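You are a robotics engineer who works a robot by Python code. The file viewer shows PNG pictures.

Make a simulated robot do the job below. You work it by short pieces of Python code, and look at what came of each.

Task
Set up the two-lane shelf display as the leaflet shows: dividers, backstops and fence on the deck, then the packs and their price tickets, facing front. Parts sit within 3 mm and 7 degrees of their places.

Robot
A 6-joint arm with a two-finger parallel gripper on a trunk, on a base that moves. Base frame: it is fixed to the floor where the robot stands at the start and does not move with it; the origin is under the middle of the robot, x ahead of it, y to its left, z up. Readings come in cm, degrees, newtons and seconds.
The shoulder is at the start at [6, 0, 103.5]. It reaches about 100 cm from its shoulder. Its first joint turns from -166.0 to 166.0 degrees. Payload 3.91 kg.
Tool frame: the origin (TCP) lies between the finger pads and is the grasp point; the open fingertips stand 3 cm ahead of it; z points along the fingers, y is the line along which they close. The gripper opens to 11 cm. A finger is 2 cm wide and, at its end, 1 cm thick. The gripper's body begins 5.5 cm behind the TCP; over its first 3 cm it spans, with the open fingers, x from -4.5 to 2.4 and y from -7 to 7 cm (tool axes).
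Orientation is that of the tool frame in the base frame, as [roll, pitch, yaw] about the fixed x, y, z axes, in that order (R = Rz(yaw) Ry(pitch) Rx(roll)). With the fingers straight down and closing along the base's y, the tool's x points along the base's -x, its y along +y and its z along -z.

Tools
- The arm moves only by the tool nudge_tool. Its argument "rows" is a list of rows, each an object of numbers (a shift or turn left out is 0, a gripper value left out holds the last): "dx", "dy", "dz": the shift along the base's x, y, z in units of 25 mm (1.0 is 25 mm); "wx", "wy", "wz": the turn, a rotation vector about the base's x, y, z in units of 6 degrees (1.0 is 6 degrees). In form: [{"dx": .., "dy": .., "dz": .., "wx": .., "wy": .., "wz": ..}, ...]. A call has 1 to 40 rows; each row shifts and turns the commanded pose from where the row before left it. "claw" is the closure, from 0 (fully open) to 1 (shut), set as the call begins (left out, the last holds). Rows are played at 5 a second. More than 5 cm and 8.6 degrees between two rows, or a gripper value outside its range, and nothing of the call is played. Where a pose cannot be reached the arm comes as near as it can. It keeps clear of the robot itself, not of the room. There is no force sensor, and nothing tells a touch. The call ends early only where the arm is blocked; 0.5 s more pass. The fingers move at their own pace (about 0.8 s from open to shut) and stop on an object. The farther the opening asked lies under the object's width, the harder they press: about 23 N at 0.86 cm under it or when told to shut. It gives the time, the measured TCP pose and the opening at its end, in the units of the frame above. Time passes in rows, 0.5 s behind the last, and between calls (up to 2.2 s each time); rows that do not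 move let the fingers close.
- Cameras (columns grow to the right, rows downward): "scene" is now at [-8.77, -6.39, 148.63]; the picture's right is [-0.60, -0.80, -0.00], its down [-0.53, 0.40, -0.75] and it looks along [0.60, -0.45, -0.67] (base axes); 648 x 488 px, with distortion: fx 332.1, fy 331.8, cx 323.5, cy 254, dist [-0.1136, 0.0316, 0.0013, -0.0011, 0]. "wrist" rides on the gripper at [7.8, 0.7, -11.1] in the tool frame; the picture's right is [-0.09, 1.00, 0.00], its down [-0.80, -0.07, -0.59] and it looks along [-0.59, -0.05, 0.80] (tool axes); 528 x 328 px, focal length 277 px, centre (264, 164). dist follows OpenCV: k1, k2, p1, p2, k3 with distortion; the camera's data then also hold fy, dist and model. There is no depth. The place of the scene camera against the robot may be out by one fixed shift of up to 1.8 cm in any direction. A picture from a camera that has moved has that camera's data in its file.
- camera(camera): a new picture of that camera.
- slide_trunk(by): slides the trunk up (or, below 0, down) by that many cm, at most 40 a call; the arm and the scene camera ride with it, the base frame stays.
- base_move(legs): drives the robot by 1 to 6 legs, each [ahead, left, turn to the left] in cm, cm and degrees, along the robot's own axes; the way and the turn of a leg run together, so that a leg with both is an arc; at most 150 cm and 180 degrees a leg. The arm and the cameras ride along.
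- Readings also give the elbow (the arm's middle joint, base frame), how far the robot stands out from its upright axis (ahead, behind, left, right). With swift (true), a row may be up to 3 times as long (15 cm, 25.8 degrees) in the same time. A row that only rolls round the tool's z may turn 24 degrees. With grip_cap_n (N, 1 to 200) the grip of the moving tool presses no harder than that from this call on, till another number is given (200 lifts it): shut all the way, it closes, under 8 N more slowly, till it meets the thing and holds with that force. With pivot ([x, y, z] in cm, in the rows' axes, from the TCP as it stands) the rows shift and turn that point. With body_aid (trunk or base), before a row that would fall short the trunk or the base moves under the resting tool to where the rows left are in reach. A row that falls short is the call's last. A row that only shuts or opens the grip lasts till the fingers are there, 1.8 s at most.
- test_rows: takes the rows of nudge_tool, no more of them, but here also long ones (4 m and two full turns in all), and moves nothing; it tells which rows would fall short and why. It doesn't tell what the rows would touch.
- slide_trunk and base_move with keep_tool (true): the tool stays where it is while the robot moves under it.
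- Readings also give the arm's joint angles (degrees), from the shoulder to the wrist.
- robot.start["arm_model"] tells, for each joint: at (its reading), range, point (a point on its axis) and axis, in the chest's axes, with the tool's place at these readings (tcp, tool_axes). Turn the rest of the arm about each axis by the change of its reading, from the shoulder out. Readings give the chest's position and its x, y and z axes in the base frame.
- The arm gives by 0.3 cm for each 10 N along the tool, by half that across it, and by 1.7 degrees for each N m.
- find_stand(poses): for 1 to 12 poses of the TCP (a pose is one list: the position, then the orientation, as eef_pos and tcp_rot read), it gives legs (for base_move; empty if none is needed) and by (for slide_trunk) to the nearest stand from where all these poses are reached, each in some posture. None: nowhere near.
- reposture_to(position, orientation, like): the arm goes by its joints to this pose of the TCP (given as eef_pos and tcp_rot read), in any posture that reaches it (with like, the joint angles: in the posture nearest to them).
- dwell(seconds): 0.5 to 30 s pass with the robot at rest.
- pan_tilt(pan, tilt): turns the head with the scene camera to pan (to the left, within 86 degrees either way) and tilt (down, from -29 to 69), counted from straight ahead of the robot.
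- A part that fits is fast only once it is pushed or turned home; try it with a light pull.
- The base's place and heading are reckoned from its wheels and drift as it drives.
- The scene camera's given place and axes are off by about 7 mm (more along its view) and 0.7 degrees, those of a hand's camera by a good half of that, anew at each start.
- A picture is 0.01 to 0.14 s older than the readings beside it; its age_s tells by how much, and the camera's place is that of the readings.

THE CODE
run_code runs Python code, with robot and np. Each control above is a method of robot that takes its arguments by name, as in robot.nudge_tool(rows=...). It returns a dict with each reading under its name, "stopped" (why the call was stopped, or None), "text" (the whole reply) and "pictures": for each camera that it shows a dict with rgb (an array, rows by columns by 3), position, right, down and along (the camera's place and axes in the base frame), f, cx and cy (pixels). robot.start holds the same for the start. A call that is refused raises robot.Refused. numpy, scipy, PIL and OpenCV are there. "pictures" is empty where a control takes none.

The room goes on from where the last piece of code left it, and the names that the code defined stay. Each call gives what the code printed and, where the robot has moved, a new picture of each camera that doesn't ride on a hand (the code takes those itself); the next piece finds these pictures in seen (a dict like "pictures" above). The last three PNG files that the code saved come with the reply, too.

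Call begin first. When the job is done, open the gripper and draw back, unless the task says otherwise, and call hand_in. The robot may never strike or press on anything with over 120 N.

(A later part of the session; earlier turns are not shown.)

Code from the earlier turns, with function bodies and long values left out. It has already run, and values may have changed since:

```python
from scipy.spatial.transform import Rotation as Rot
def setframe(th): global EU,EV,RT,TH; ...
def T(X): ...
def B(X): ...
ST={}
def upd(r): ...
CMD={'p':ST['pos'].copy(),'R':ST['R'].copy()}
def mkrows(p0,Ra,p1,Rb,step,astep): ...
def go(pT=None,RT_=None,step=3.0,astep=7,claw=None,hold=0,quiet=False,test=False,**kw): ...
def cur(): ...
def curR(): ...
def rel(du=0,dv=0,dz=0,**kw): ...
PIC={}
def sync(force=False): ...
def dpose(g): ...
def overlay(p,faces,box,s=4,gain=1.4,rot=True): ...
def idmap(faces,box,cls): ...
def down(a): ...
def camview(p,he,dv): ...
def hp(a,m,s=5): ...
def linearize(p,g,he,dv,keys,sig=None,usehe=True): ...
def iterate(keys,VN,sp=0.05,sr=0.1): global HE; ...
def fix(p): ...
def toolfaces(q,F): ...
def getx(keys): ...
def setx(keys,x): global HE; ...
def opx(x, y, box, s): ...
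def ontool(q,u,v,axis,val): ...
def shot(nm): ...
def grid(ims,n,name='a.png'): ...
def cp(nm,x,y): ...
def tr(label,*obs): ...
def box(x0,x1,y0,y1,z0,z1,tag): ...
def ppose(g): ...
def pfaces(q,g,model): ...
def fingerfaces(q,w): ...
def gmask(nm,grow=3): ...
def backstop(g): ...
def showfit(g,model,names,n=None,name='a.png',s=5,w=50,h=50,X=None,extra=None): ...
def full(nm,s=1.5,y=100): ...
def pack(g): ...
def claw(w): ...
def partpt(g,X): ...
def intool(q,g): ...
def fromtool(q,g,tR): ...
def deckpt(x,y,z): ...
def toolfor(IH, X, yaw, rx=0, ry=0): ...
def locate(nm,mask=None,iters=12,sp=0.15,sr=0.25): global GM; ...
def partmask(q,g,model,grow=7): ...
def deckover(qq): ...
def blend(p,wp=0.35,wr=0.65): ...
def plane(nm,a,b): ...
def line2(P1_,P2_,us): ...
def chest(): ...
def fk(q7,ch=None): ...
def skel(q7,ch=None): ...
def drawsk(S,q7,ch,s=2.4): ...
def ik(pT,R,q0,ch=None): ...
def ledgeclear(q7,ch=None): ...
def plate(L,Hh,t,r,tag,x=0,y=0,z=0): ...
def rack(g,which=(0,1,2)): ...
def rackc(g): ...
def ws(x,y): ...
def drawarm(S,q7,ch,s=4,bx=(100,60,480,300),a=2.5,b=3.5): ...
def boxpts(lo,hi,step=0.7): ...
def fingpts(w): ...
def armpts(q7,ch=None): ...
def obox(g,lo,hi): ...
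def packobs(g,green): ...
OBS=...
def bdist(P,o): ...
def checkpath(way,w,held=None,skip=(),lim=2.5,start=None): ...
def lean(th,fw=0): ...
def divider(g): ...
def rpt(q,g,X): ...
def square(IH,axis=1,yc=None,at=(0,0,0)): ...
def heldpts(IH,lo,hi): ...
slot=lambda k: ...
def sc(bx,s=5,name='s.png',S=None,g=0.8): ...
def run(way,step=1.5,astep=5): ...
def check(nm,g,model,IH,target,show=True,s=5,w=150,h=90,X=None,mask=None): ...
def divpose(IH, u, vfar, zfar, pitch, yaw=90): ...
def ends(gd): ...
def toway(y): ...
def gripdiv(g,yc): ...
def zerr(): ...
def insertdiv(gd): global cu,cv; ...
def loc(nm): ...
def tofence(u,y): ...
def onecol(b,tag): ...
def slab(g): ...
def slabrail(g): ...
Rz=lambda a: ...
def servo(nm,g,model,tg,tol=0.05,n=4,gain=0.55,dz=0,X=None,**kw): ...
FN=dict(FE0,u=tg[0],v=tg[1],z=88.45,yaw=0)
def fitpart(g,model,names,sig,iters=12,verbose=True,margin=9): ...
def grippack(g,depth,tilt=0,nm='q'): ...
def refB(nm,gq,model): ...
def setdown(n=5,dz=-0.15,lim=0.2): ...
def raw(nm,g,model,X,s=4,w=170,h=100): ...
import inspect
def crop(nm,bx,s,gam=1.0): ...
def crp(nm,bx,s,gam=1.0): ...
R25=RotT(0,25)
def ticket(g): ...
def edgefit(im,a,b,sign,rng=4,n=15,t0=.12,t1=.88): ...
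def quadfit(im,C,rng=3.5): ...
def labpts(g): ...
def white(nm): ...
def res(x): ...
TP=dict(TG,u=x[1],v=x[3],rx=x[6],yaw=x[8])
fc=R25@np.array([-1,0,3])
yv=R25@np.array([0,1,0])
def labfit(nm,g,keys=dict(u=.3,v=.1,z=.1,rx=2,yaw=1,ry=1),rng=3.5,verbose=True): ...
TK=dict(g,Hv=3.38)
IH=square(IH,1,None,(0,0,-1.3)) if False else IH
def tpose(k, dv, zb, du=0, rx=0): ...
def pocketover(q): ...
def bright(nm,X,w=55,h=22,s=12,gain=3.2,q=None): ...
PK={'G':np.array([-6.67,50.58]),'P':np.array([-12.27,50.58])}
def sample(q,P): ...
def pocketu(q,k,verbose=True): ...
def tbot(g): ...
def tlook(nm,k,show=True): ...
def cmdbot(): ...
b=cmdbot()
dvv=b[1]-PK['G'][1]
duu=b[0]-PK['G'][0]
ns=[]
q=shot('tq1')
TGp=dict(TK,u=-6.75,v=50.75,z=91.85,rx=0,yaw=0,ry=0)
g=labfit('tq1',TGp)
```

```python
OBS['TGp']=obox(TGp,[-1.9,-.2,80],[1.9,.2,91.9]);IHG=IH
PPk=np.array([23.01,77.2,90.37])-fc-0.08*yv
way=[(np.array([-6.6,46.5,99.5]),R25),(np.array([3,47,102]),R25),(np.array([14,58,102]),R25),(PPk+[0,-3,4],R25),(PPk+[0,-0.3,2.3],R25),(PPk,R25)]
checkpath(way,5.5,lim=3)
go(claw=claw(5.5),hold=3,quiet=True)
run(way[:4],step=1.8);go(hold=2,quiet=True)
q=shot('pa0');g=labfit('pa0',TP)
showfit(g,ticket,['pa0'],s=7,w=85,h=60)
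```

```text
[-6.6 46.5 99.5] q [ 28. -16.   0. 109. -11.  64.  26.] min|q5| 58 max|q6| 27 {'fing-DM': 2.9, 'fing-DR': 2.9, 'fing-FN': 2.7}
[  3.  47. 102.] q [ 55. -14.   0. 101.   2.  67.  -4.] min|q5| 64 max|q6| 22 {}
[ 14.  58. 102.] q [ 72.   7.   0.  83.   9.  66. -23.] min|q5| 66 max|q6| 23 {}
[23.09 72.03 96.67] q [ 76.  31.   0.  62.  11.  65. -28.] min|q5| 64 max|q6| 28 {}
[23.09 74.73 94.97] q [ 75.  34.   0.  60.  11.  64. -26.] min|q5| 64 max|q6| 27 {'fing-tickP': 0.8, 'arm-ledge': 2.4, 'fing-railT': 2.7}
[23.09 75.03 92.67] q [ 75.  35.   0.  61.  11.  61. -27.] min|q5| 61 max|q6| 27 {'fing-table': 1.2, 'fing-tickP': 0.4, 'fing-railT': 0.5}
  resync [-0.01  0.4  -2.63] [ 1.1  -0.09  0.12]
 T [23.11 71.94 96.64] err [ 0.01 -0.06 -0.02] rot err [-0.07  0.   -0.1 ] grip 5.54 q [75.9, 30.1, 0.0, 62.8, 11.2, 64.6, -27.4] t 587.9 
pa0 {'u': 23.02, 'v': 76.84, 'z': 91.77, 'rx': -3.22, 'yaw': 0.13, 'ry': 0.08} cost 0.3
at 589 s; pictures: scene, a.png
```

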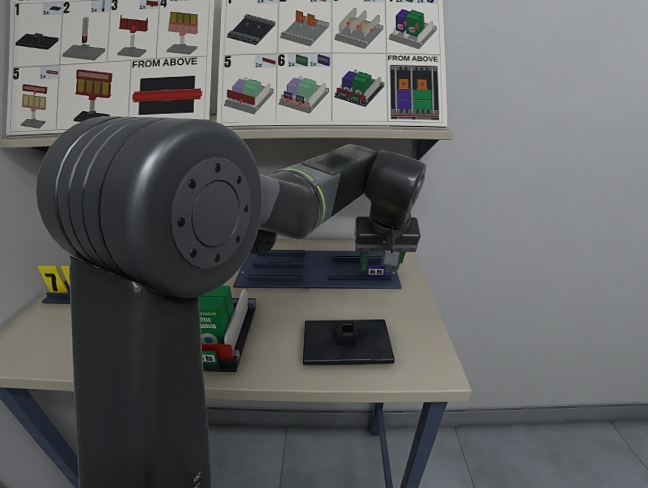

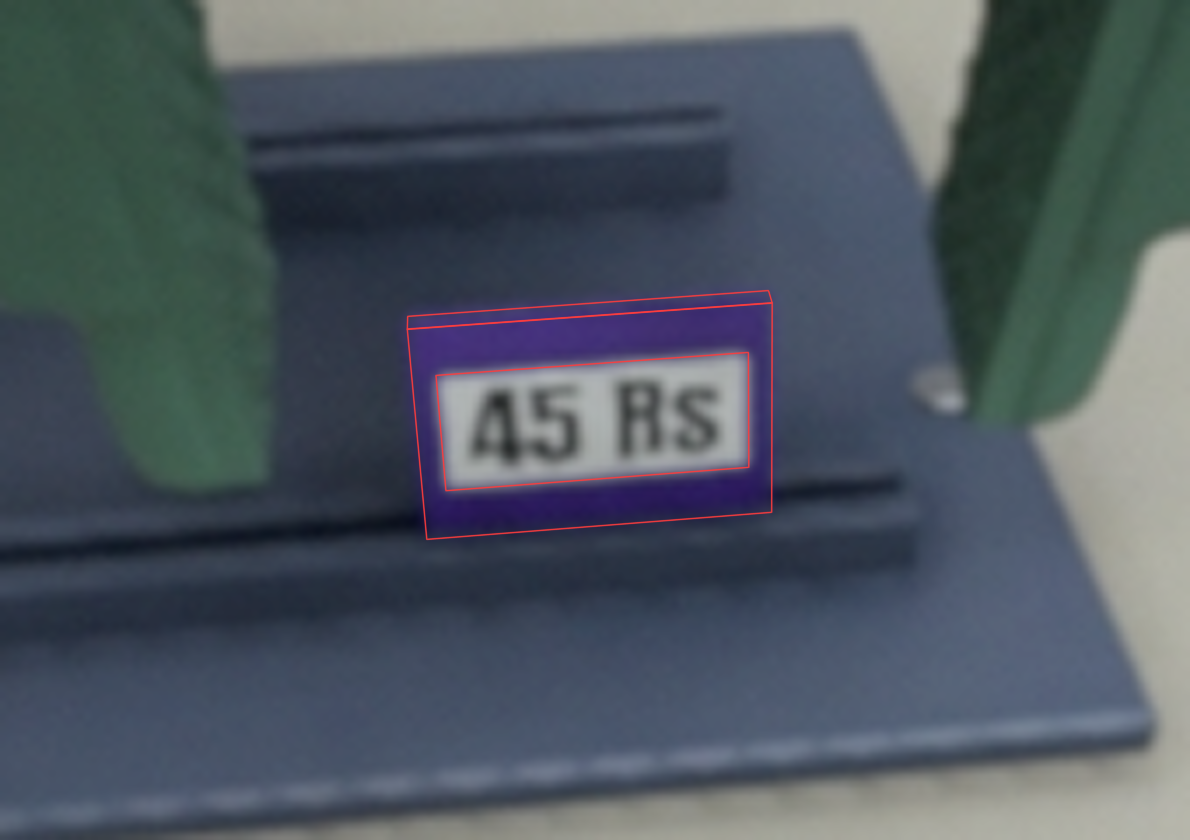

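```python
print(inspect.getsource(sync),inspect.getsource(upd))
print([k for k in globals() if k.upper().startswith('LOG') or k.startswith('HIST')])
sc((135,280,275,390),7)
```

```text
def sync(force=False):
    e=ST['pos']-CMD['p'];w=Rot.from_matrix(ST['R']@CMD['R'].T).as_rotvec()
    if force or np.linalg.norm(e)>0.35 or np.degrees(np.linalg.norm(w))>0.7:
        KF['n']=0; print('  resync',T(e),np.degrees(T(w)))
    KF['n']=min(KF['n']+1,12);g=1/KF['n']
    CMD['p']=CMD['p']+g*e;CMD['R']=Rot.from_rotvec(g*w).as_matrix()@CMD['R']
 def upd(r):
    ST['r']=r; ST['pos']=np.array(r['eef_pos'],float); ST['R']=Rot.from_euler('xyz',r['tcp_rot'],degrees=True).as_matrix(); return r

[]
at 589 s; pictures: s.png
```

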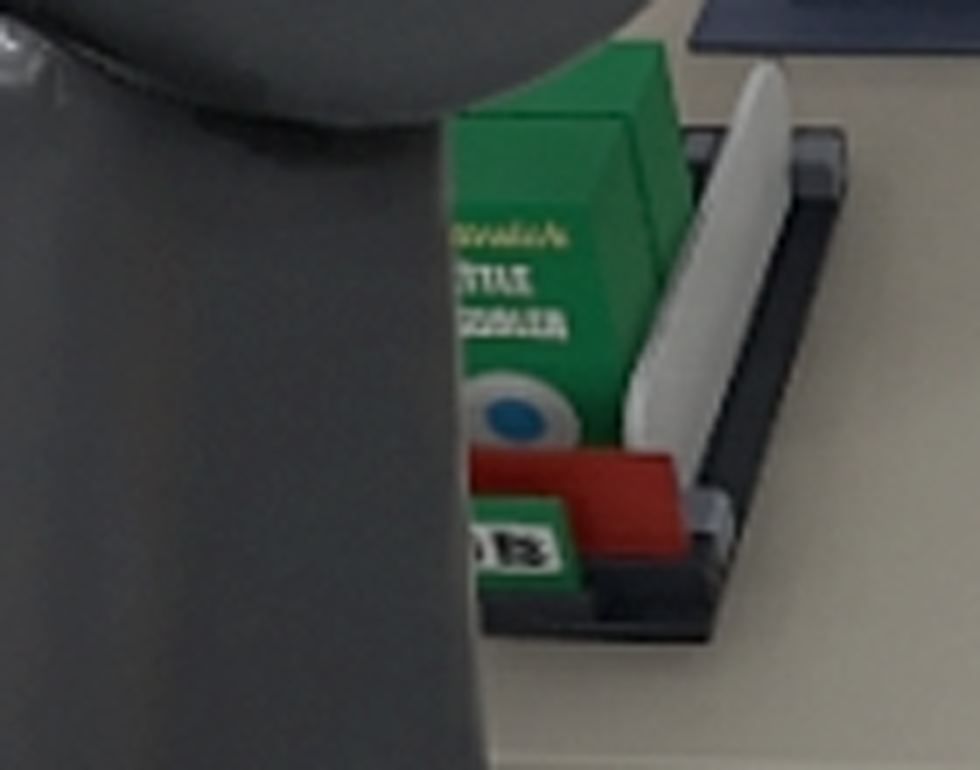

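```python
def mv(pT=None,R=None,**kw):
    r=go(pT,R,**kw)
    if np.linalg.norm(ST['pos']-CMD['p'])>0.6:
        print(r['text']);sync();raise RuntimeError('ended off aim')
    sync();return r
run(way[4:5],step=0.8);run(way[5:],step=0.5);go(hold=2)
q=shot('pa');g=labfit('pa',dict(g,v=76.84,z=91.72));print('in tool',rpt(q,g,[0,0,-1.2]))
showfit(g,ticket,['pa'],s=7,w=85,h=60,extra=lambda q:fingerfaces(q,PIC['pa']['grip']))
```

```text
T [23.04 74.67 95.03] err [-0.04 -0.05  0.05] rot err [0.   0.07 0.  ] grip 5.54 q [74.8, 33.8, 0.0, 60.1, 10.8, 63.3, -26.3] t 590.0 
 T [23.1  75.13 92.77] err [0.01 0.09 0.09] rot err [0.   0.08 0.  ] grip 5.54 q [74.7, 35.0, 0.0, 61.8, 11.0, 60.5, -26.8] t 591.3 
 T [23.02 75.03 92.66] err [-0.07 -0.01 -0.02] rot err [0.   0.08 0.  ] grip 5.54 q [74.6, 34.9, 0.0, 61.9, 11.0, 60.3, -26.8] t 591.9 
pa {'u': 22.96, 'v': 76.9, 'z': 91.77, 'rx': -1.51, 'yaw': 0.28, 'ry': -0.02} cost 0.8
in tool [-0.77  0.1   2.69]
at 592 s; pictures: scene, a.png
```

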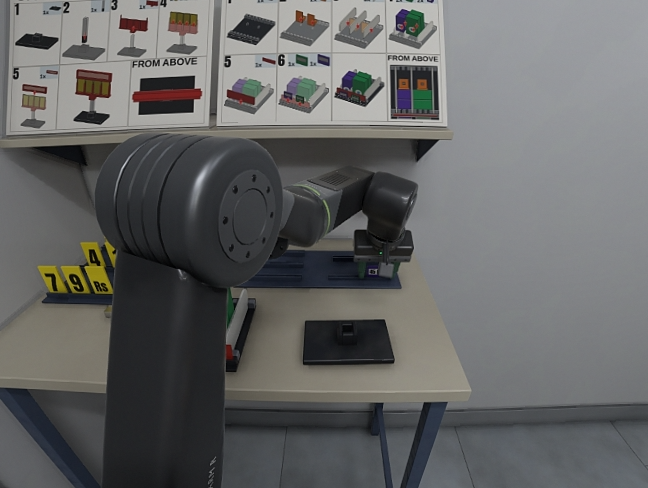

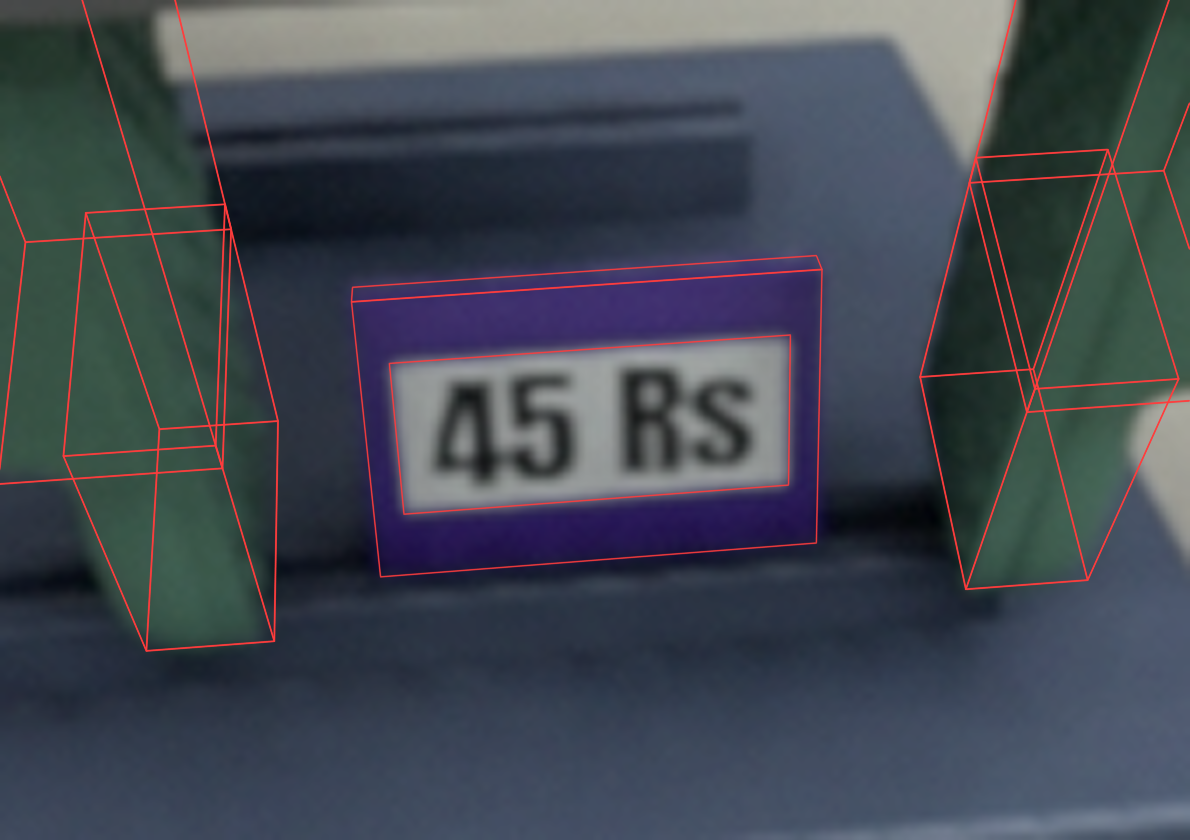

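```python
rel(0,0.07,0.05,hold=2)
q=shot('pa2');g=labfit('pa2',g);print('in tool',rpt(q,g,[0,0,-1.2]))
go(claw=1,hold=9,grip_cap_n=12)
q=shot('pb');g=labfit('pb',g);print('in tool',rpt(q,g,[0,0,-1.2]))
IH=intool(q,g);TK=dict(g,Hv=3.38)
rel(dz=0.7,step=0.25,hold=1)
q=shot('pc');g=labfit('pc',fromtool(q,TK,IH));print('in tool',rpt(q,g,[0,0,-1.2]))
rel(dz=1.0,step=0.4,hold=2)
q=shot('pd');g=labfit('pd',fromtool(q,TK,IH));print('in tool',rpt(q,g,[0,0,-1.2]))
showfit(g,ticket,['pd'],s=9,w=55,h=45)
```

```text
T [23.14 75.11 92.78] err [0.05 0.   0.05] rot err [0.   0.08 0.  ] grip 5.54 q [74.7, 35.0, 0.0, 61.8, 11.0, 60.5, -26.8] t 592.7 
pa2 {'u': 22.98, 'v': 76.92, 'z': 91.78, 'rx': -1.47, 'yaw': -0.09, 'ry': -0.16} cost 0.2
in tool [-0.69  0.12  2.72]
 T [23.14 75.12 92.84] err [0.05 0.01 0.11] rot err [-0.2   0.17  0.05] grip 3.72 q [74.6, 35.1, 0.0, 61.5, 11.0, 60.9, -26.6] t 595.9 
pb {'u': 23.04, 'v': 76.94, 'z': 91.76, 'rx': -1.41, 'yaw': -0.11, 'ry': -0.15} cost 0.1
in tool [-0.7   0.06  2.75]
 T [23.17 75.08 93.48] err [ 0.08 -0.04  0.05] rot err [-0.2   0.17  0.05] grip 3.72 q [74.7, 34.8, 0.0, 60.9, 11.0, 61.7, -26.5] t 597.1 
pc {'u': 23.04, 'v': 76.92, 'z': 92.44, 'rx': -1.33, 'yaw': -0.09, 'ry': -0.39} cost 0.3
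in tool [-0.7   0.06  2.76]
 T [23.12 75.08 94.35] err [ 0.03 -0.04 -0.08] rot err [-0.2   0.17  0.05] grip 3.72 q [74.7, 34.5, 0.0, 59.8, 10.9, 63.0, -26.3] t 598.1 
pd {'u': 23.03, 'v': 76.92, 'z': 93.4, 'rx': -1.19, 'yaw': -0.0, 'ry': -0.2} cost 0.1
in tool [-0.7   0.06  2.75]
at 598 s; pictures: scene, a.png
```

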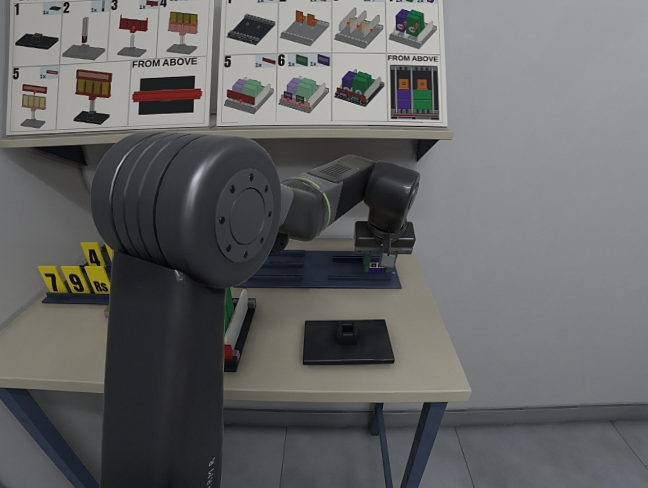

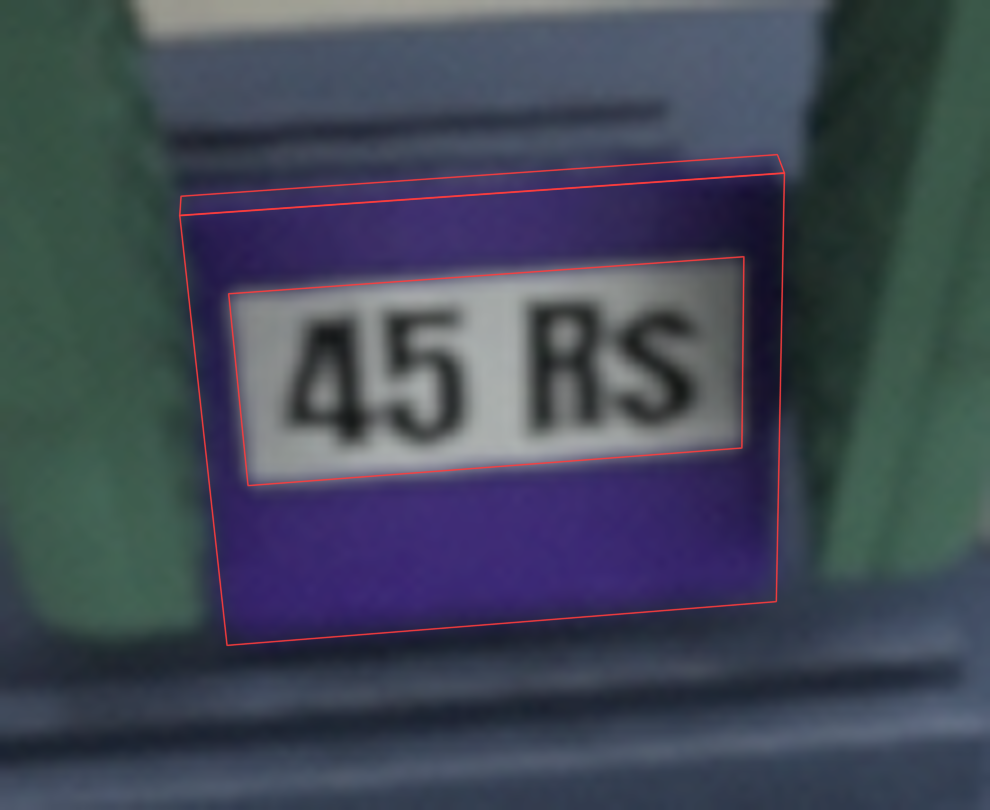

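```python
IH=intool(q,g);TK=dict(g,Hv=3.38);OBS.pop('tickP')
HP=heldpts(IH,[-1.9,-.15,-3.4],[1.9,.15,0])
PK['P']=np.array([-12.3,50.58])
way=[(cur()+[0,-4,2.5],R25),(np.array([12,58,102]),R25),(np.array([3,48.3,101]),R25),(np.array([-6.5,48.2,99.5]),R25),tpose('P',-0.7,93.5),tpose('P',-0.6,91.3),tpose('P',-0.3,90.3,rx=3)]
checkpath(way,3.7,HP,lim=2.5)
rows=[];p0,R0=CMD['p'],CMD['R']
for p,R in way+[tpose('P',0.2,89.6,rx=3),tpose('P',0.2,88.3,rx=1),(np.array([-12.2,47.8,95.5]),R25),(np.array([-12.2,48.2,101]),R25)]:
    rows+=mkrows(p0,R0,B(p),RT@R,3,7);p0,R0=B(p),RT@R
print(len(rows),robot.test_rows(rows=rows)['text'])
```

```text
[23.09 71.11 96.93] q [ 76.  29.   0.  64.  11.  65. -28.] min|q5| 63 max|q6| 28 {'part-railT': 1.6}
[ 12.  58. 102.] q [ 69.   6.   0.  85.   8.  65. -19.] min|q5| 64 max|q6| 28 {}
[  3.   48.3 101. ] q [ 55. -12.   0. 102.   2.  65.  -4.] min|q5| 64 max|q6| 19 {}
[-6.5 48.2 99.5] q [ 30. -13.   0. 107. -10.  63.  24.] min|q5| 63 max|q6| 24 {'part-DR': 2.3}
[-12.22  48.04  97.85] q [ 16. -11.   0. 110. -17.  60.  41.] min|q5| 60 max|q6| 41 {'part-DM': 1.9, 'part-FN': 1.3, 'part-TGp': 2.1, 'part-DL': 1.9, 'fing-DL': 2.4, 'fing-DM': 2.4}
[-12.22  48.14  95.65] q [ 17. -10.   0. 113. -17.  56.  42.] min|q5| 56 max|q6| 42 {'part-combF': 1.4, 'fing-DL': 1.5, 'part-DL': 1.8, 'fing-DM': 1.5, 'part-DM': 1.8, 'fing-FN': 1.0, 'part-FN': 1.0, 'fing-TGp': 1.6, 'part-TGp': 1.8}
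[-12.22  48.22  94.54] q [ 16. -11.   0. 117. -21.  51.  46.] min|q5| 51 max|q6| 46 {'part-table': 2.0, 'fing-combF': 2.2, 'part-combF': 0.5, 'fing-DL': 1.4, 'part-DL': 1.5, 'fing-DM': 1.3, 'part-DM': 1.5, 'fing-FN': 0.6, 'part-FN': 0.7, 'fing-TGp': 0.9, 'part-TGp': 1.8}
27 would fall short: row 23 (row 23: the arm would meet the robot's body; short by 0.9 cm and 2.0 degrees; another posture of the arm reaches the last pose; with body_aid the robot looks for a place from which the rows are in reach)
at 598 s; pictures: scene
```

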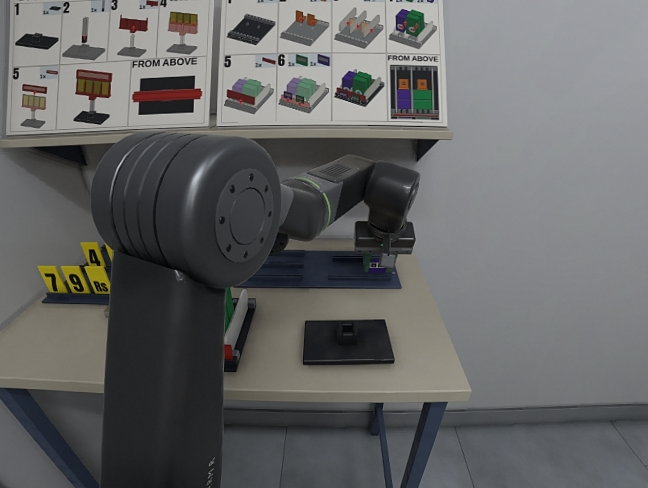

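```python
def tst(way,step=4.5):
    rows=[];p0,R0=CMD['p'],CMD['R'];idx=[]
    for p,R in way:
        rows+=mkrows(p0,R0,B(p),RT@R,step,7);p0,R0=B(p),RT@R;idx.append(len(rows))
    print(idx,robot.test_rows(rows=rows)['text'][:150])
pre=way[:4]
for rx in (0,1.5,3):
  for dv,z in[(-0.3,90.3),(0,89.6),(0.2,89.6),(0.2,88.3)]:
    print(rx,dv,z,end=' ');tst(pre+[tpose('P',dv,93,rx=0),tpose('P',dv,z,rx=rx)])
```

```text
0 -0.3 90.3 [2, 6, 9, 12, 14, 15] every row is in reach
0 0 89.6 [2, 6, 9, 12, 14, 15] would fall short: row 15 (row 15: the arm would meet the robot's body; short by 0.7 cm and 0.0 degrees; the last pose is in reach with the trunk moved
0 0.2 89.6 [2, 6, 9, 12, 14, 15] would fall short: row 15 (row 15: the arm would meet the robot's body; short by 1.1 cm and 0.0 degrees; the last pose is in reach with the trunk moved
0 0.2 88.3 [2, 6, 9, 12, 14, 16] would fall short: row 16 (row 16: the arm would meet the robot's body; short by 2.3 cm and 0.0 degrees; the last pose is in reach with the trunk moved
1.5 -0.3 90.3 [2, 6, 9, 12, 14, 15] every row is in reach
1.5 0 89.6 [2, 6, 9, 12, 14, 15] every row is in reach
1.5 0.2 89.6 [2, 6, 9, 12, 14, 15] every row is in reach
1.5 0.2 88.3 [2, 6, 9, 12, 14, 16] would fall short: row 16 (row 16: the arm would meet the robot's body; short by 1.8 cm and 1.0 degrees; the last pose is in reach with the trunk moved
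3 -0.3 90.3 [2, 6, 9, 12, 14, 15] every row is in reach
3 0 89.6 [2, 6, 9, 12, 14, 15] every row is in reach
3 0.2 89.6 [2, 6, 9, 12, 14, 15] every row is in reach
3 0.2 88.3 [2, 6, 9, 12, 14, 16] would fall short: row 16 (row 16: the arm would meet the robot's body; short by 0.6 cm and 0.0 degrees; the last pose is in reach with the trunk moved
at 598 s; pictures: scene
```

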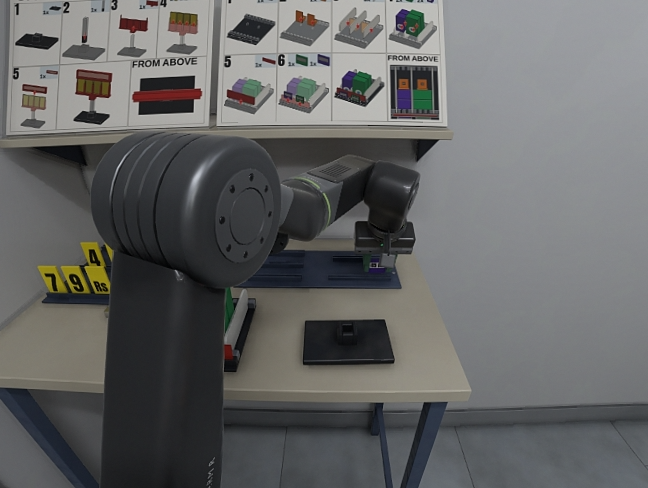

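```python
def tst(way,step=4.5,n=400):
    rows=[];p0,R0=CMD['p'],CMD['R'];idx=[]
    for p,R in way:
        rows+=mkrows(p0,R0,B(p),RT@R,step,7);p0,R0=B(p),RT@R;idx.append(len(rows))
    print(idx,robot.test_rows(rows=rows)['text'][:n])
tst(pre+[tpose('P',0.2,93,rx=0),tpose('P',0.2,88.1,rx=0)])
print(ST['r']['text'])
P=[tpose('P',0.2,88.1,rx=0),tpose('P',0.2,89.6,rx=3),tpose('P',-1.5,92,rx=0)]
print(robot.find_stand(poses=[list(B(p))+list(Rot.from_matrix(RT@R).as_euler('xyz',degrees=True)) for p,R in P])['text'])
print(robot.start['arm_model'])
```

```text
[2, 6, 9, 12, 14, 16] would fall short: row 15, 16 (row 15: the arm would meet the robot's body; short by 0.3 cm and 0.0 degrees; the last pose is in reach with the trunk moved by -5.0 cm; with body_aid the robot looks for a place from which the rows are in reach)
clock: 598.1
eef_pos: [28.69, -73.13, 94.35]
tcp_rot: [179.8, 24.8, 128.5]
grip_width: 3.72
joint angles: [74.7, 34.5, 0.0, 59.8, 10.9, 63.0, -26.3]
elbow: [20.21, -30.57, 122.16]
joints allow a turn about the tool's z of: [190.0, -140.0]
trunk travel left (down, up): [-25.0, 29.0]
robot x, y, heading: [9.14, -10.72, -0.1]
stands out: [28.0, 28.0, 28.0, 65.7]
chest position: [8.81, -10.94, 83.74]
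chest axes: [[1.0, -0.0019, 0.0001], [0.0019, 1.0, 0.0019], [-0.0001, -0.0019, 1.0]]
head pan, tilt: [-50.0, 30.0]
legs: []
by: 10.0
{'at': [59.71, 13.53, 0.0, 80.55, 0.0, 85.93, -59.71], 'range': [[-164.0, 164.0], [-84.0, 118.0], [0.0, 0.0], [2.0, 152.0], [-164.0, 164.0], [-115.0, 115.0], [-172.0, 172.0]], 'point': [[6.0, 0.09, -17.99], [6.0, 0.1, 0.01], [7.53, -2.49, 12.56], [8.63, -4.34, 42.99], [14.24, -13.96, 37.2], [20.94, -38.33, 35.48], [20.94, -38.34, 28.48]], 'axis': [[0.0, -0.001, -1.0], [0.8635, 0.5044, -0.0005], [0.0, 0.0, 0.0], [0.8635, 0.5044, -0.0005], [0.5031, -0.8614, -0.0702], [0.8635, 0.5044, -0.0006], [-0.0001, -0.001, -1.0]], 'slides': [False, False, False, False, False, False, False], 'tcp': [20.94, -38.35, 14.98], 'tool_axes': [[-1.0, 0.0, 0.0001], [0.0, 1.0, -0.001], [-0.0001, -0.001, -1.0]]}
at 598 s; pictures: scene
```

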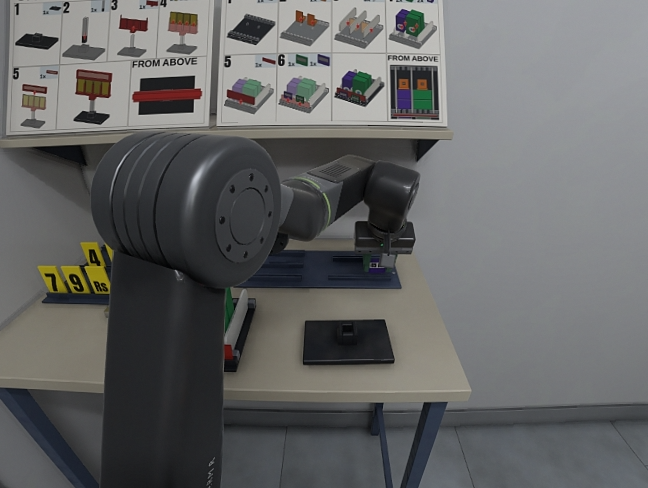

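```python
run(way[:2],step=1.5)
r=upd(robot.slide_trunk(by=10));print(r['stopped'],r['chest position'],T(ST['pos']))
sync(True);go(hold=2)
way2=[(np.array([3,49,104]),R25),(np.array([-6.5,48.2,99.5]),R25),tpose('P',-0.7,93.5),tpose('P',-0.6,91.3),tpose('P',-0.3,90.3,rx=3)]
checkpath(way2,3.7,HP,lim=2.5)
tst(way2+[tpose('P',0.2,89.6,rx=3),tpose('P',0.2,88.1,rx=1),(np.array([-12.2,47.3,95.5]),R25),(np.array([-12.2,48.2,101]),R25)],step=3)
```

```text
T [ 12.07  58.03 102.02] err [0.06 0.02 0.02] rot err [-0.17  0.16  0.04] grip 3.72 q [69.2, 5.8, 0.0, 84.9, 8.3, 65.7, -19.6] t 602.4 
None [8.99, -10.83, 93.48] [ 12.02  57.96 111.96]
  resync [ 0.01 -0.04  9.96] [-0.07  0.16  0.04]
 T [ 12.13  58.08 112.14] err [0.11 0.12 0.18] rot err [-0.1  0.  -0. ] grip 3.72 q [69.3, 5.7, 0.0, 84.5, 8.2, 66.2, -19.6] t 605.0 
[  3.  49. 104.] q [ 55.  -8.   0. 110.   2.  53.  -5.] min|q5| 53 max|q6| 19 {}
[-6.5 48.2 99.5] q [ 31.  -8.   0. 121. -12.  44.  28.] min|q5| 44 max|q6| 28 {'part-DR': 2.4}
[-12.22  48.04  97.85] q [ 17.  -5.   0. 124. -22.  41.  48.] min|q5| 41 max|q6| 48 {'part-DM': 1.9, 'part-FN': 1.3, 'part-TGp': 2.1, 'part-DL': 1.9, 'fing-DL': 2.4, 'fing-DM': 2.4}
[-12.22  48.14  95.65] q [ 18.  -2.   0. 127. -24.  36.  51.] min|q5| 36 max|q6| 51 {'part-combF': 1.4, 'fing-DL': 1.5, 'part-DL': 1.8, 'fing-DM': 1.5, 'part-DM': 1.8, 'fing-FN': 1.0, 'part-FN': 1.0, 'fing-TGp': 1.6, 'part-TGp': 1.8}
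[-12.22  48.22  94.54] q [ 18.  -1.   0. 130. -32.  30.  59.] min|q5| 30 max|q6| 59 {'part-table': 2.0, 'fing-combF': 2.2, 'part-combF': 0.5, 'fing-DL': 1.4, 'part-DL': 1.5, 'fing-DM': 1.3, 'part-DM': 1.5, 'fing-FN': 0.6, 'part-FN': 0.7, 'fing-TGp': 0.9, 'part-TGp': 1.8}
[6, 10, 12, 13, 14, 15, 16, 18, 20] would fall short: row 11, 12, 13, 14 (row 11: the arm would meet the robot's body; short by 1.4 cm and 0.0 degrees; the last pose is in reach with the trunk moved by -5.0 cm; with body_aid the robot looks for a place from which the rows are in reach)
at 605 s; pictures: scene
```

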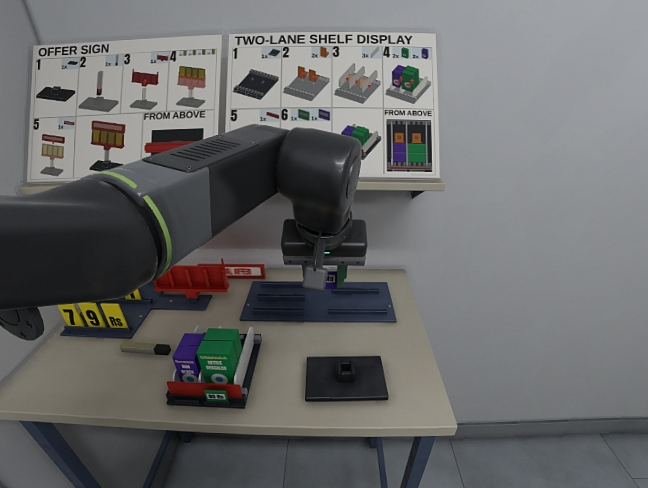

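```python
fin=[tpose('P',0.2,89.6,rx=3),tpose('P',0.2,88.1,rx=1),(np.array([-12.2,47.3,95.5]),R25),(np.array([-12.2,48.2,101]),R25)]
r=upd(robot.pan_tilt(pan=0,tilt=20));print(r['stopped'],r['head pan, tilt'])
tst(way2+fin,step=3)
```

```text
None [0.0, 20.1]
[6, 10, 12, 13, 14, 15, 16, 18, 20] every row is in reach
at 607 s; pictures: scene
```

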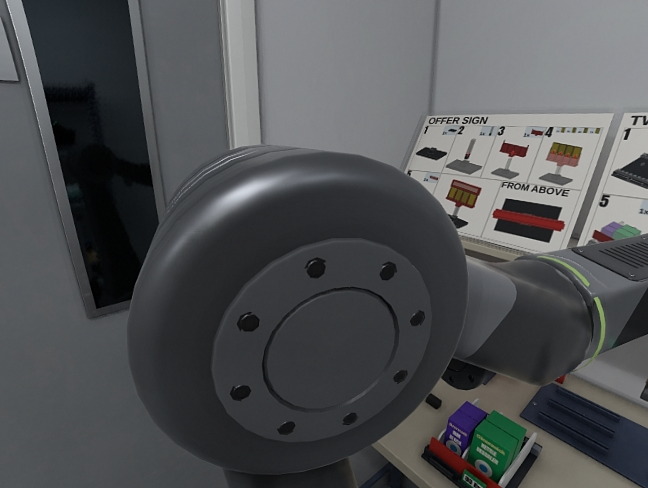

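```python
run(way2[:2],step=1.5);run(way2[2:4],step=0.8);go(hold=2)
du=tlook('pe','P');q=fix(PIC['pe']);pocketu(q,'G')
try:
    g=labfit('pe',dict(TGp,u=-6.74,v=50.85,z=91.9),rng=4)
except Exception as e:print(e)
showfit(fromtool(q,TK,IH),ticket,['pe'],X=[-10,50.6,90.8],s=7,w=100,h=60,extra=lambda q:pocketover(q)+pfaces(q,g,ticket))
```

```text
T [-6.46 48.23 99.56] err [0.03 0.02 0.04] rot err [ 0.13 -0.06 -0.05] grip 3.72 q [30.1, -7.9, 0.0, 120.9, -12.9, 44.2, 28.7] t 612.0 
 T [-12.19  48.18  95.57] err [ 0.03  0.03 -0.06] rot err [ 0.11 -0.04  0.12] grip 3.72 q [17.5, -2.2, 0.0, 126.7, -24.4, 35.7, 51.2] t 614.9 
 T [-12.18  48.17  95.59] err [ 0.03  0.02 -0.04] rot err [ 0.11 -0.04  0.12] grip 3.72 q [17.5, -2.3, 0.0, 126.7, -24.4, 35.8, 51.1] t 615.5 
 pocket edges [-14.66 -10.1 ] centre -12.38 width 4.56  front wall top z 89.63
 bottom [-12.28  50.    91.27] du 0.10 dv -0.58 dz over wall 1.64 lean 0.2 in tool [-0.7   0.06  2.76]
 pocket edges [-9.13 -4.55] centre -6.84 width 4.58  front wall top z 89.58
pe {'u': -6.77, 'v': 50.86, 'z': 92.02, 'rx': -1.4, 'yaw': 0.26, 'ry': 0.15} cost 1.5
at 616 s; pictures: scene, b.png, a.png
```

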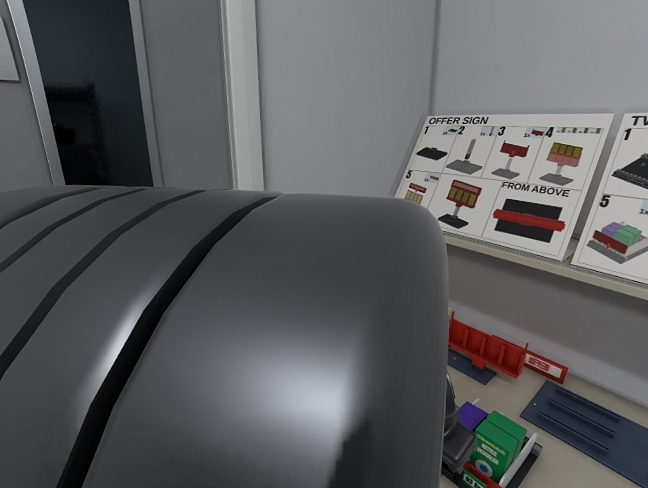

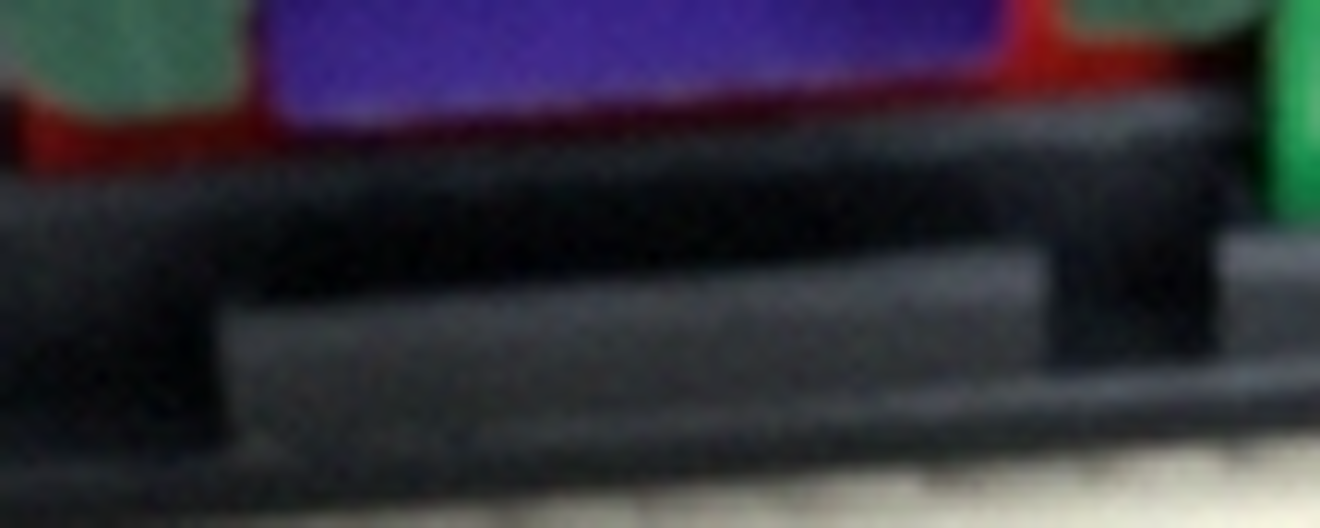

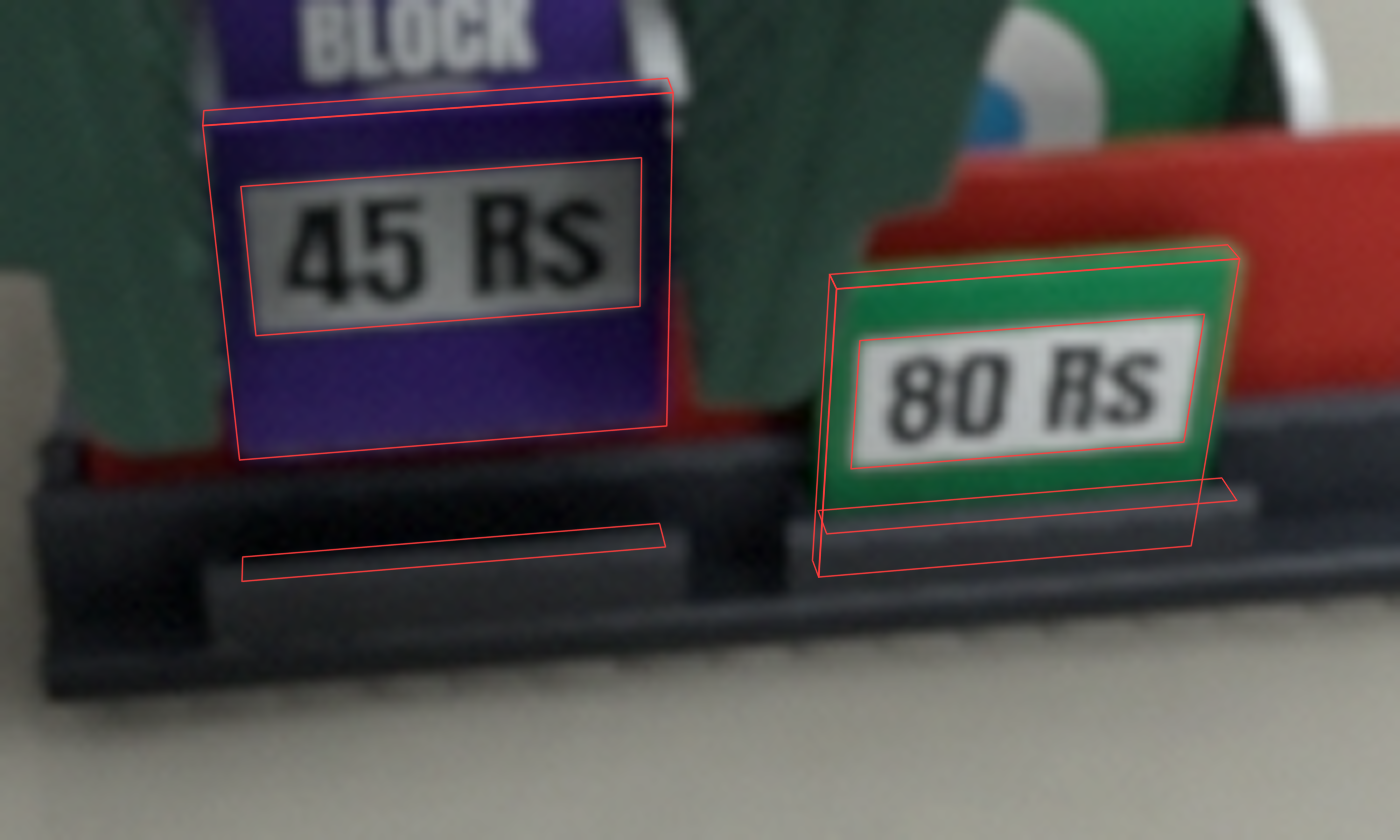

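```python
PK['P']=np.array([-12.39,50.58])
go(*tpose('P',-0.3,90.3,rx=3),step=0.3,astep=1.5,hold=2)
du=tlook('pf','P',False)
go(*tpose('P',-0.1,89.7,rx=3),step=0.15,hold=2)
du=tlook('pg','P',False)
go(*tpose('P',0.2,89.6,rx=3),step=0.08,hold=2)
du=tlook('ph','P')
grid([bright(n,[PK['P'][0],50.6,89.6],gain=3,h=16) for n in ['pg','ph']]+[bright('tn1',[PK['G'][0]-.09,50.6,89.6],gain=2.5,h=16)],1,'b.png')
```

```text
T [-12.33  48.19  94.47] err [-0.02 -0.03 -0.07] rot err [-0.16 -0.15  0.1 ] grip 3.72 q [17.0, -1.1, 0.0, 130.4, -32.6, 30.0, 59.8] t 616.8 
 pocket edges [-14.61 -10.05] centre -12.33 width 4.56  front wall top z 89.60
 bottom [-12.39  50.26  90.27] du -0.06 dv -0.32 dz over wall 0.67 lean 3.0 in tool [-0.71  0.06  2.77]
 T [-12.21  48.34  93.93] err [ 0.1  -0.08 -0.01] rot err [-0.06 -0.15  0.  ] grip 3.72 q [17.7, 0.0, 0.0, 130.9, -33.8, 28.4, 60.6] t 618.4 
 pocket edges [-14.63 -10.07] centre -12.35 width 4.56  front wall top z 89.51
 bottom [-12.35  50.45  89.69] du 0.01 dv -0.13 dz over wall 0.18 lean 3.3 in tool [-0.71  0.06  2.77]
 T [-12.2   48.67  93.79] err [ 0.11 -0.04 -0.05] rot err [ 0.04 -0.15  0.1 ] grip 3.72 q [18.1, 0.6, 0.0, 130.8, -34.0, 27.9, 60.5] t 619.7 
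 pocket edges [-14.62 -10.09] centre -12.35 width 4.54  front wall top z 89.60
 bottom [-12.35  50.77  89.58] du 0.01 dv 0.19 dz over wall -0.02 lean 3.4 in tool [-0.71  0.06  2.77]
at 620 s; pictures: scene, a.png, b.png
```

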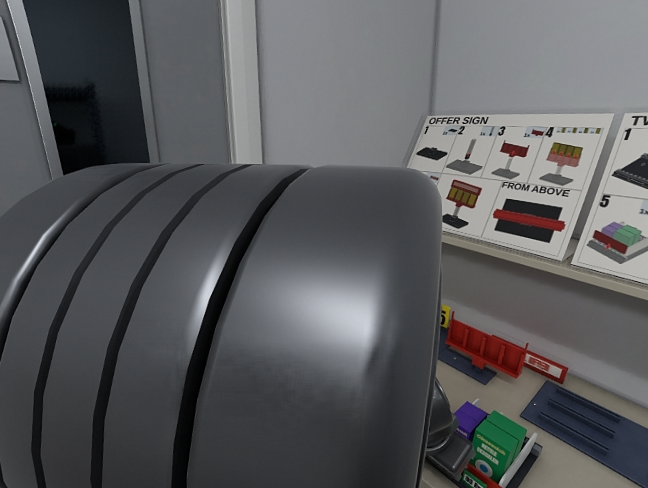

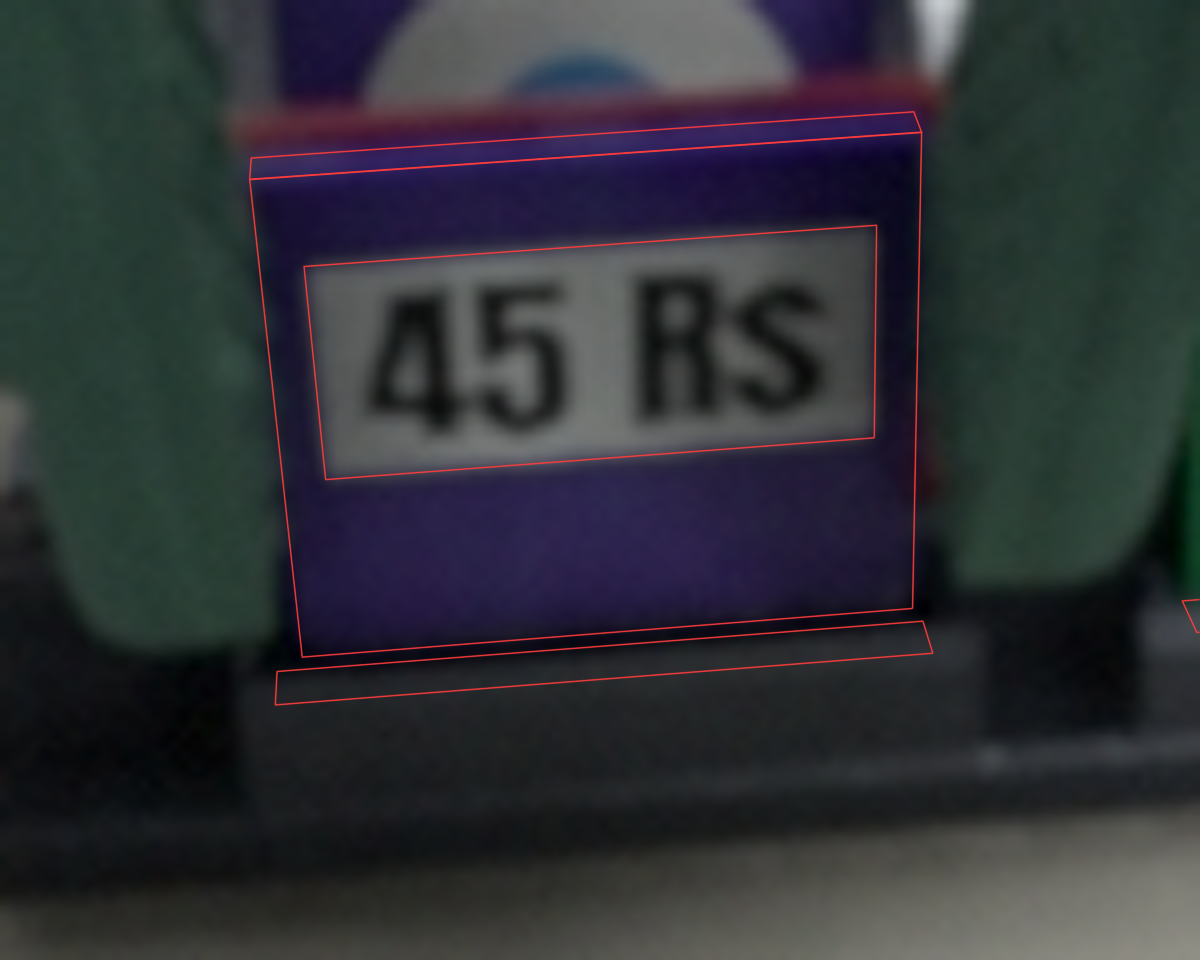

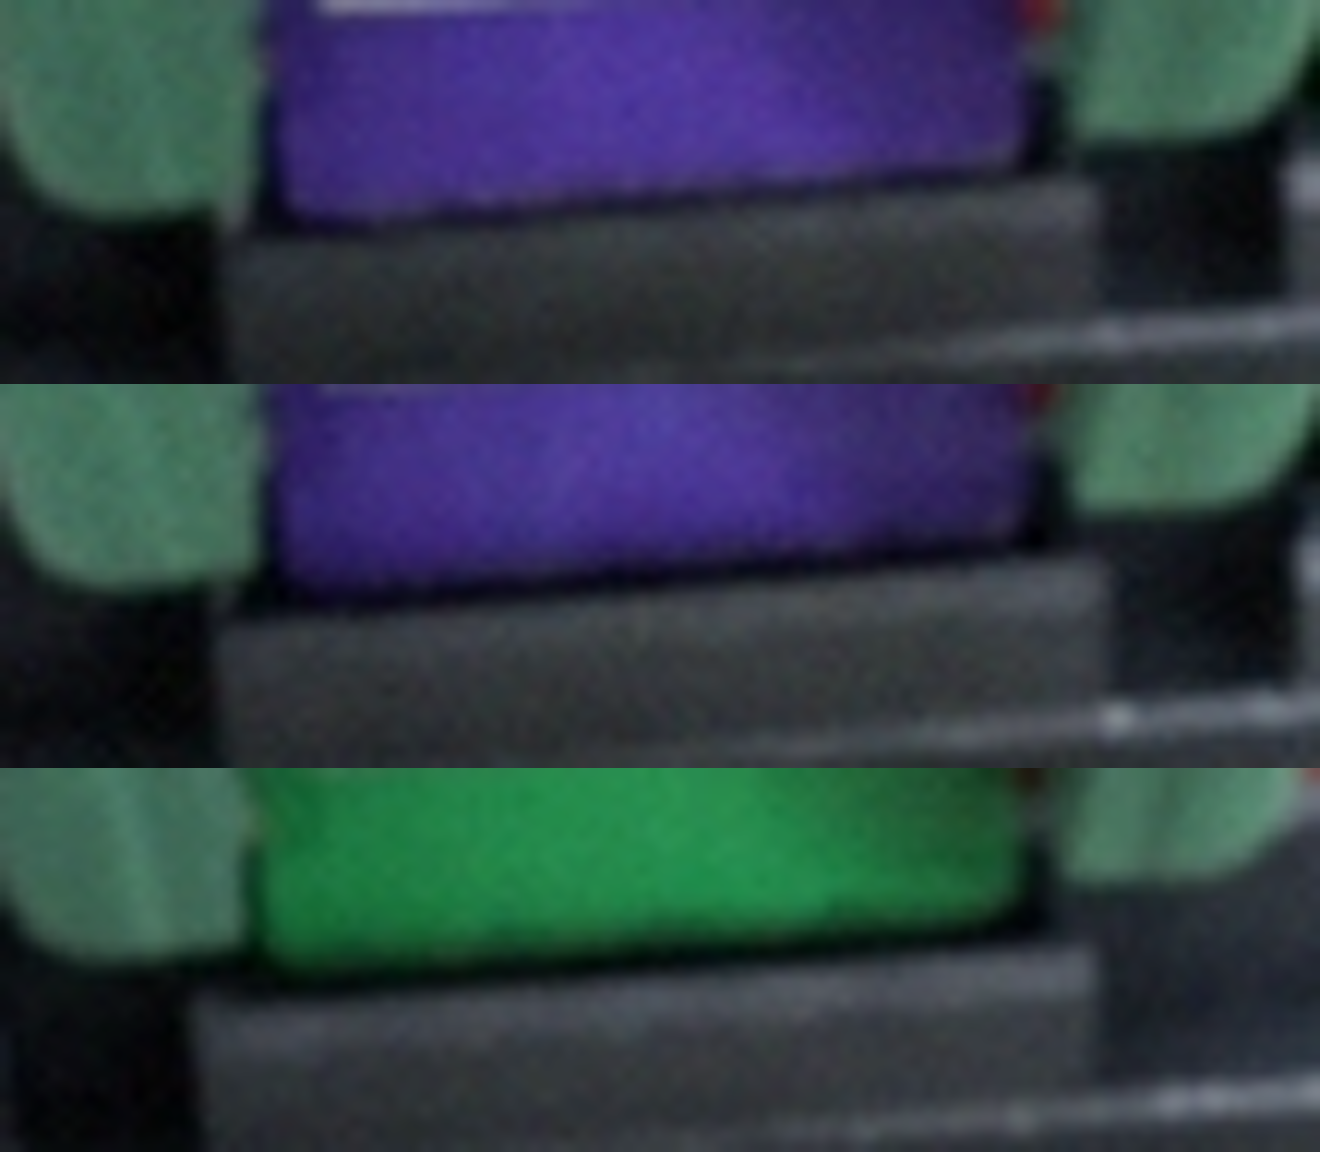

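```python
ns=[]
for i,z in enumerate([89.43,89.26,89.1]):
    go(*tpose('P',0.23,z,rx=3),step=0.1,hold=1);du=tlook('pi%d'%i,'P',False);ns.append('pi%d'%i)
    if zerr()>0.22:print('contact?');break
grid([bright(n,[PK['P'][0],50.6,89.8],gain=3,h=16) for n in ns],1,'b.png')
```

```text
T [-12.22  48.73  93.66] err [ 0.09 -0.02 -0.01] rot err [ 0.04 -0.15  0.1 ] grip 3.72 q [18.2, 0.9, 0.0, 130.8, -34.4, 27.6, 60.9] t 620.4 
 pocket edges [-14.58 -10.03] centre -12.31 width 4.55  front wall top z 89.54
 bottom [-12.35  50.81  89.43] du -0.05 dv 0.23 dz over wall -0.11 lean 3.5 in tool [-0.71  0.06  2.77]
 T [-12.2   48.73  93.59] err [ 0.12 -0.02  0.09] rot err [ 0.04 -0.15  0.1 ] grip 3.72 q [18.3, 1.1, 0.0, 131.1, -34.8, 27.1, 61.3] t 621.1 
 pocket edges [-14.6  -10.05] centre -12.32 width 4.55  front wall top z 89.58
 bottom [-12.34  50.81  89.29] du -0.02 dv 0.23 dz over wall -0.29 lean 3.5 in tool [-0.72  0.06  2.78]
 T [-12.24  48.72  93.32] err [ 0.07 -0.03 -0.02] rot err [ 0.04 -0.15  0.1 ] grip 3.72 q [18.5, 1.4, 0.0, 131.3, -35.4, 26.6, 61.7] t 621.8 
 pocket edges [-14.66 -10.09] centre -12.38 width 4.57  front wall top z 89.54
 bottom [-12.36  50.8   89.09] du 0.01 dv 0.22 dz over wall -0.44 lean 3.6 in tool [-0.72  0.06  2.78]
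at 622 s; pictures: scene, b.png
```

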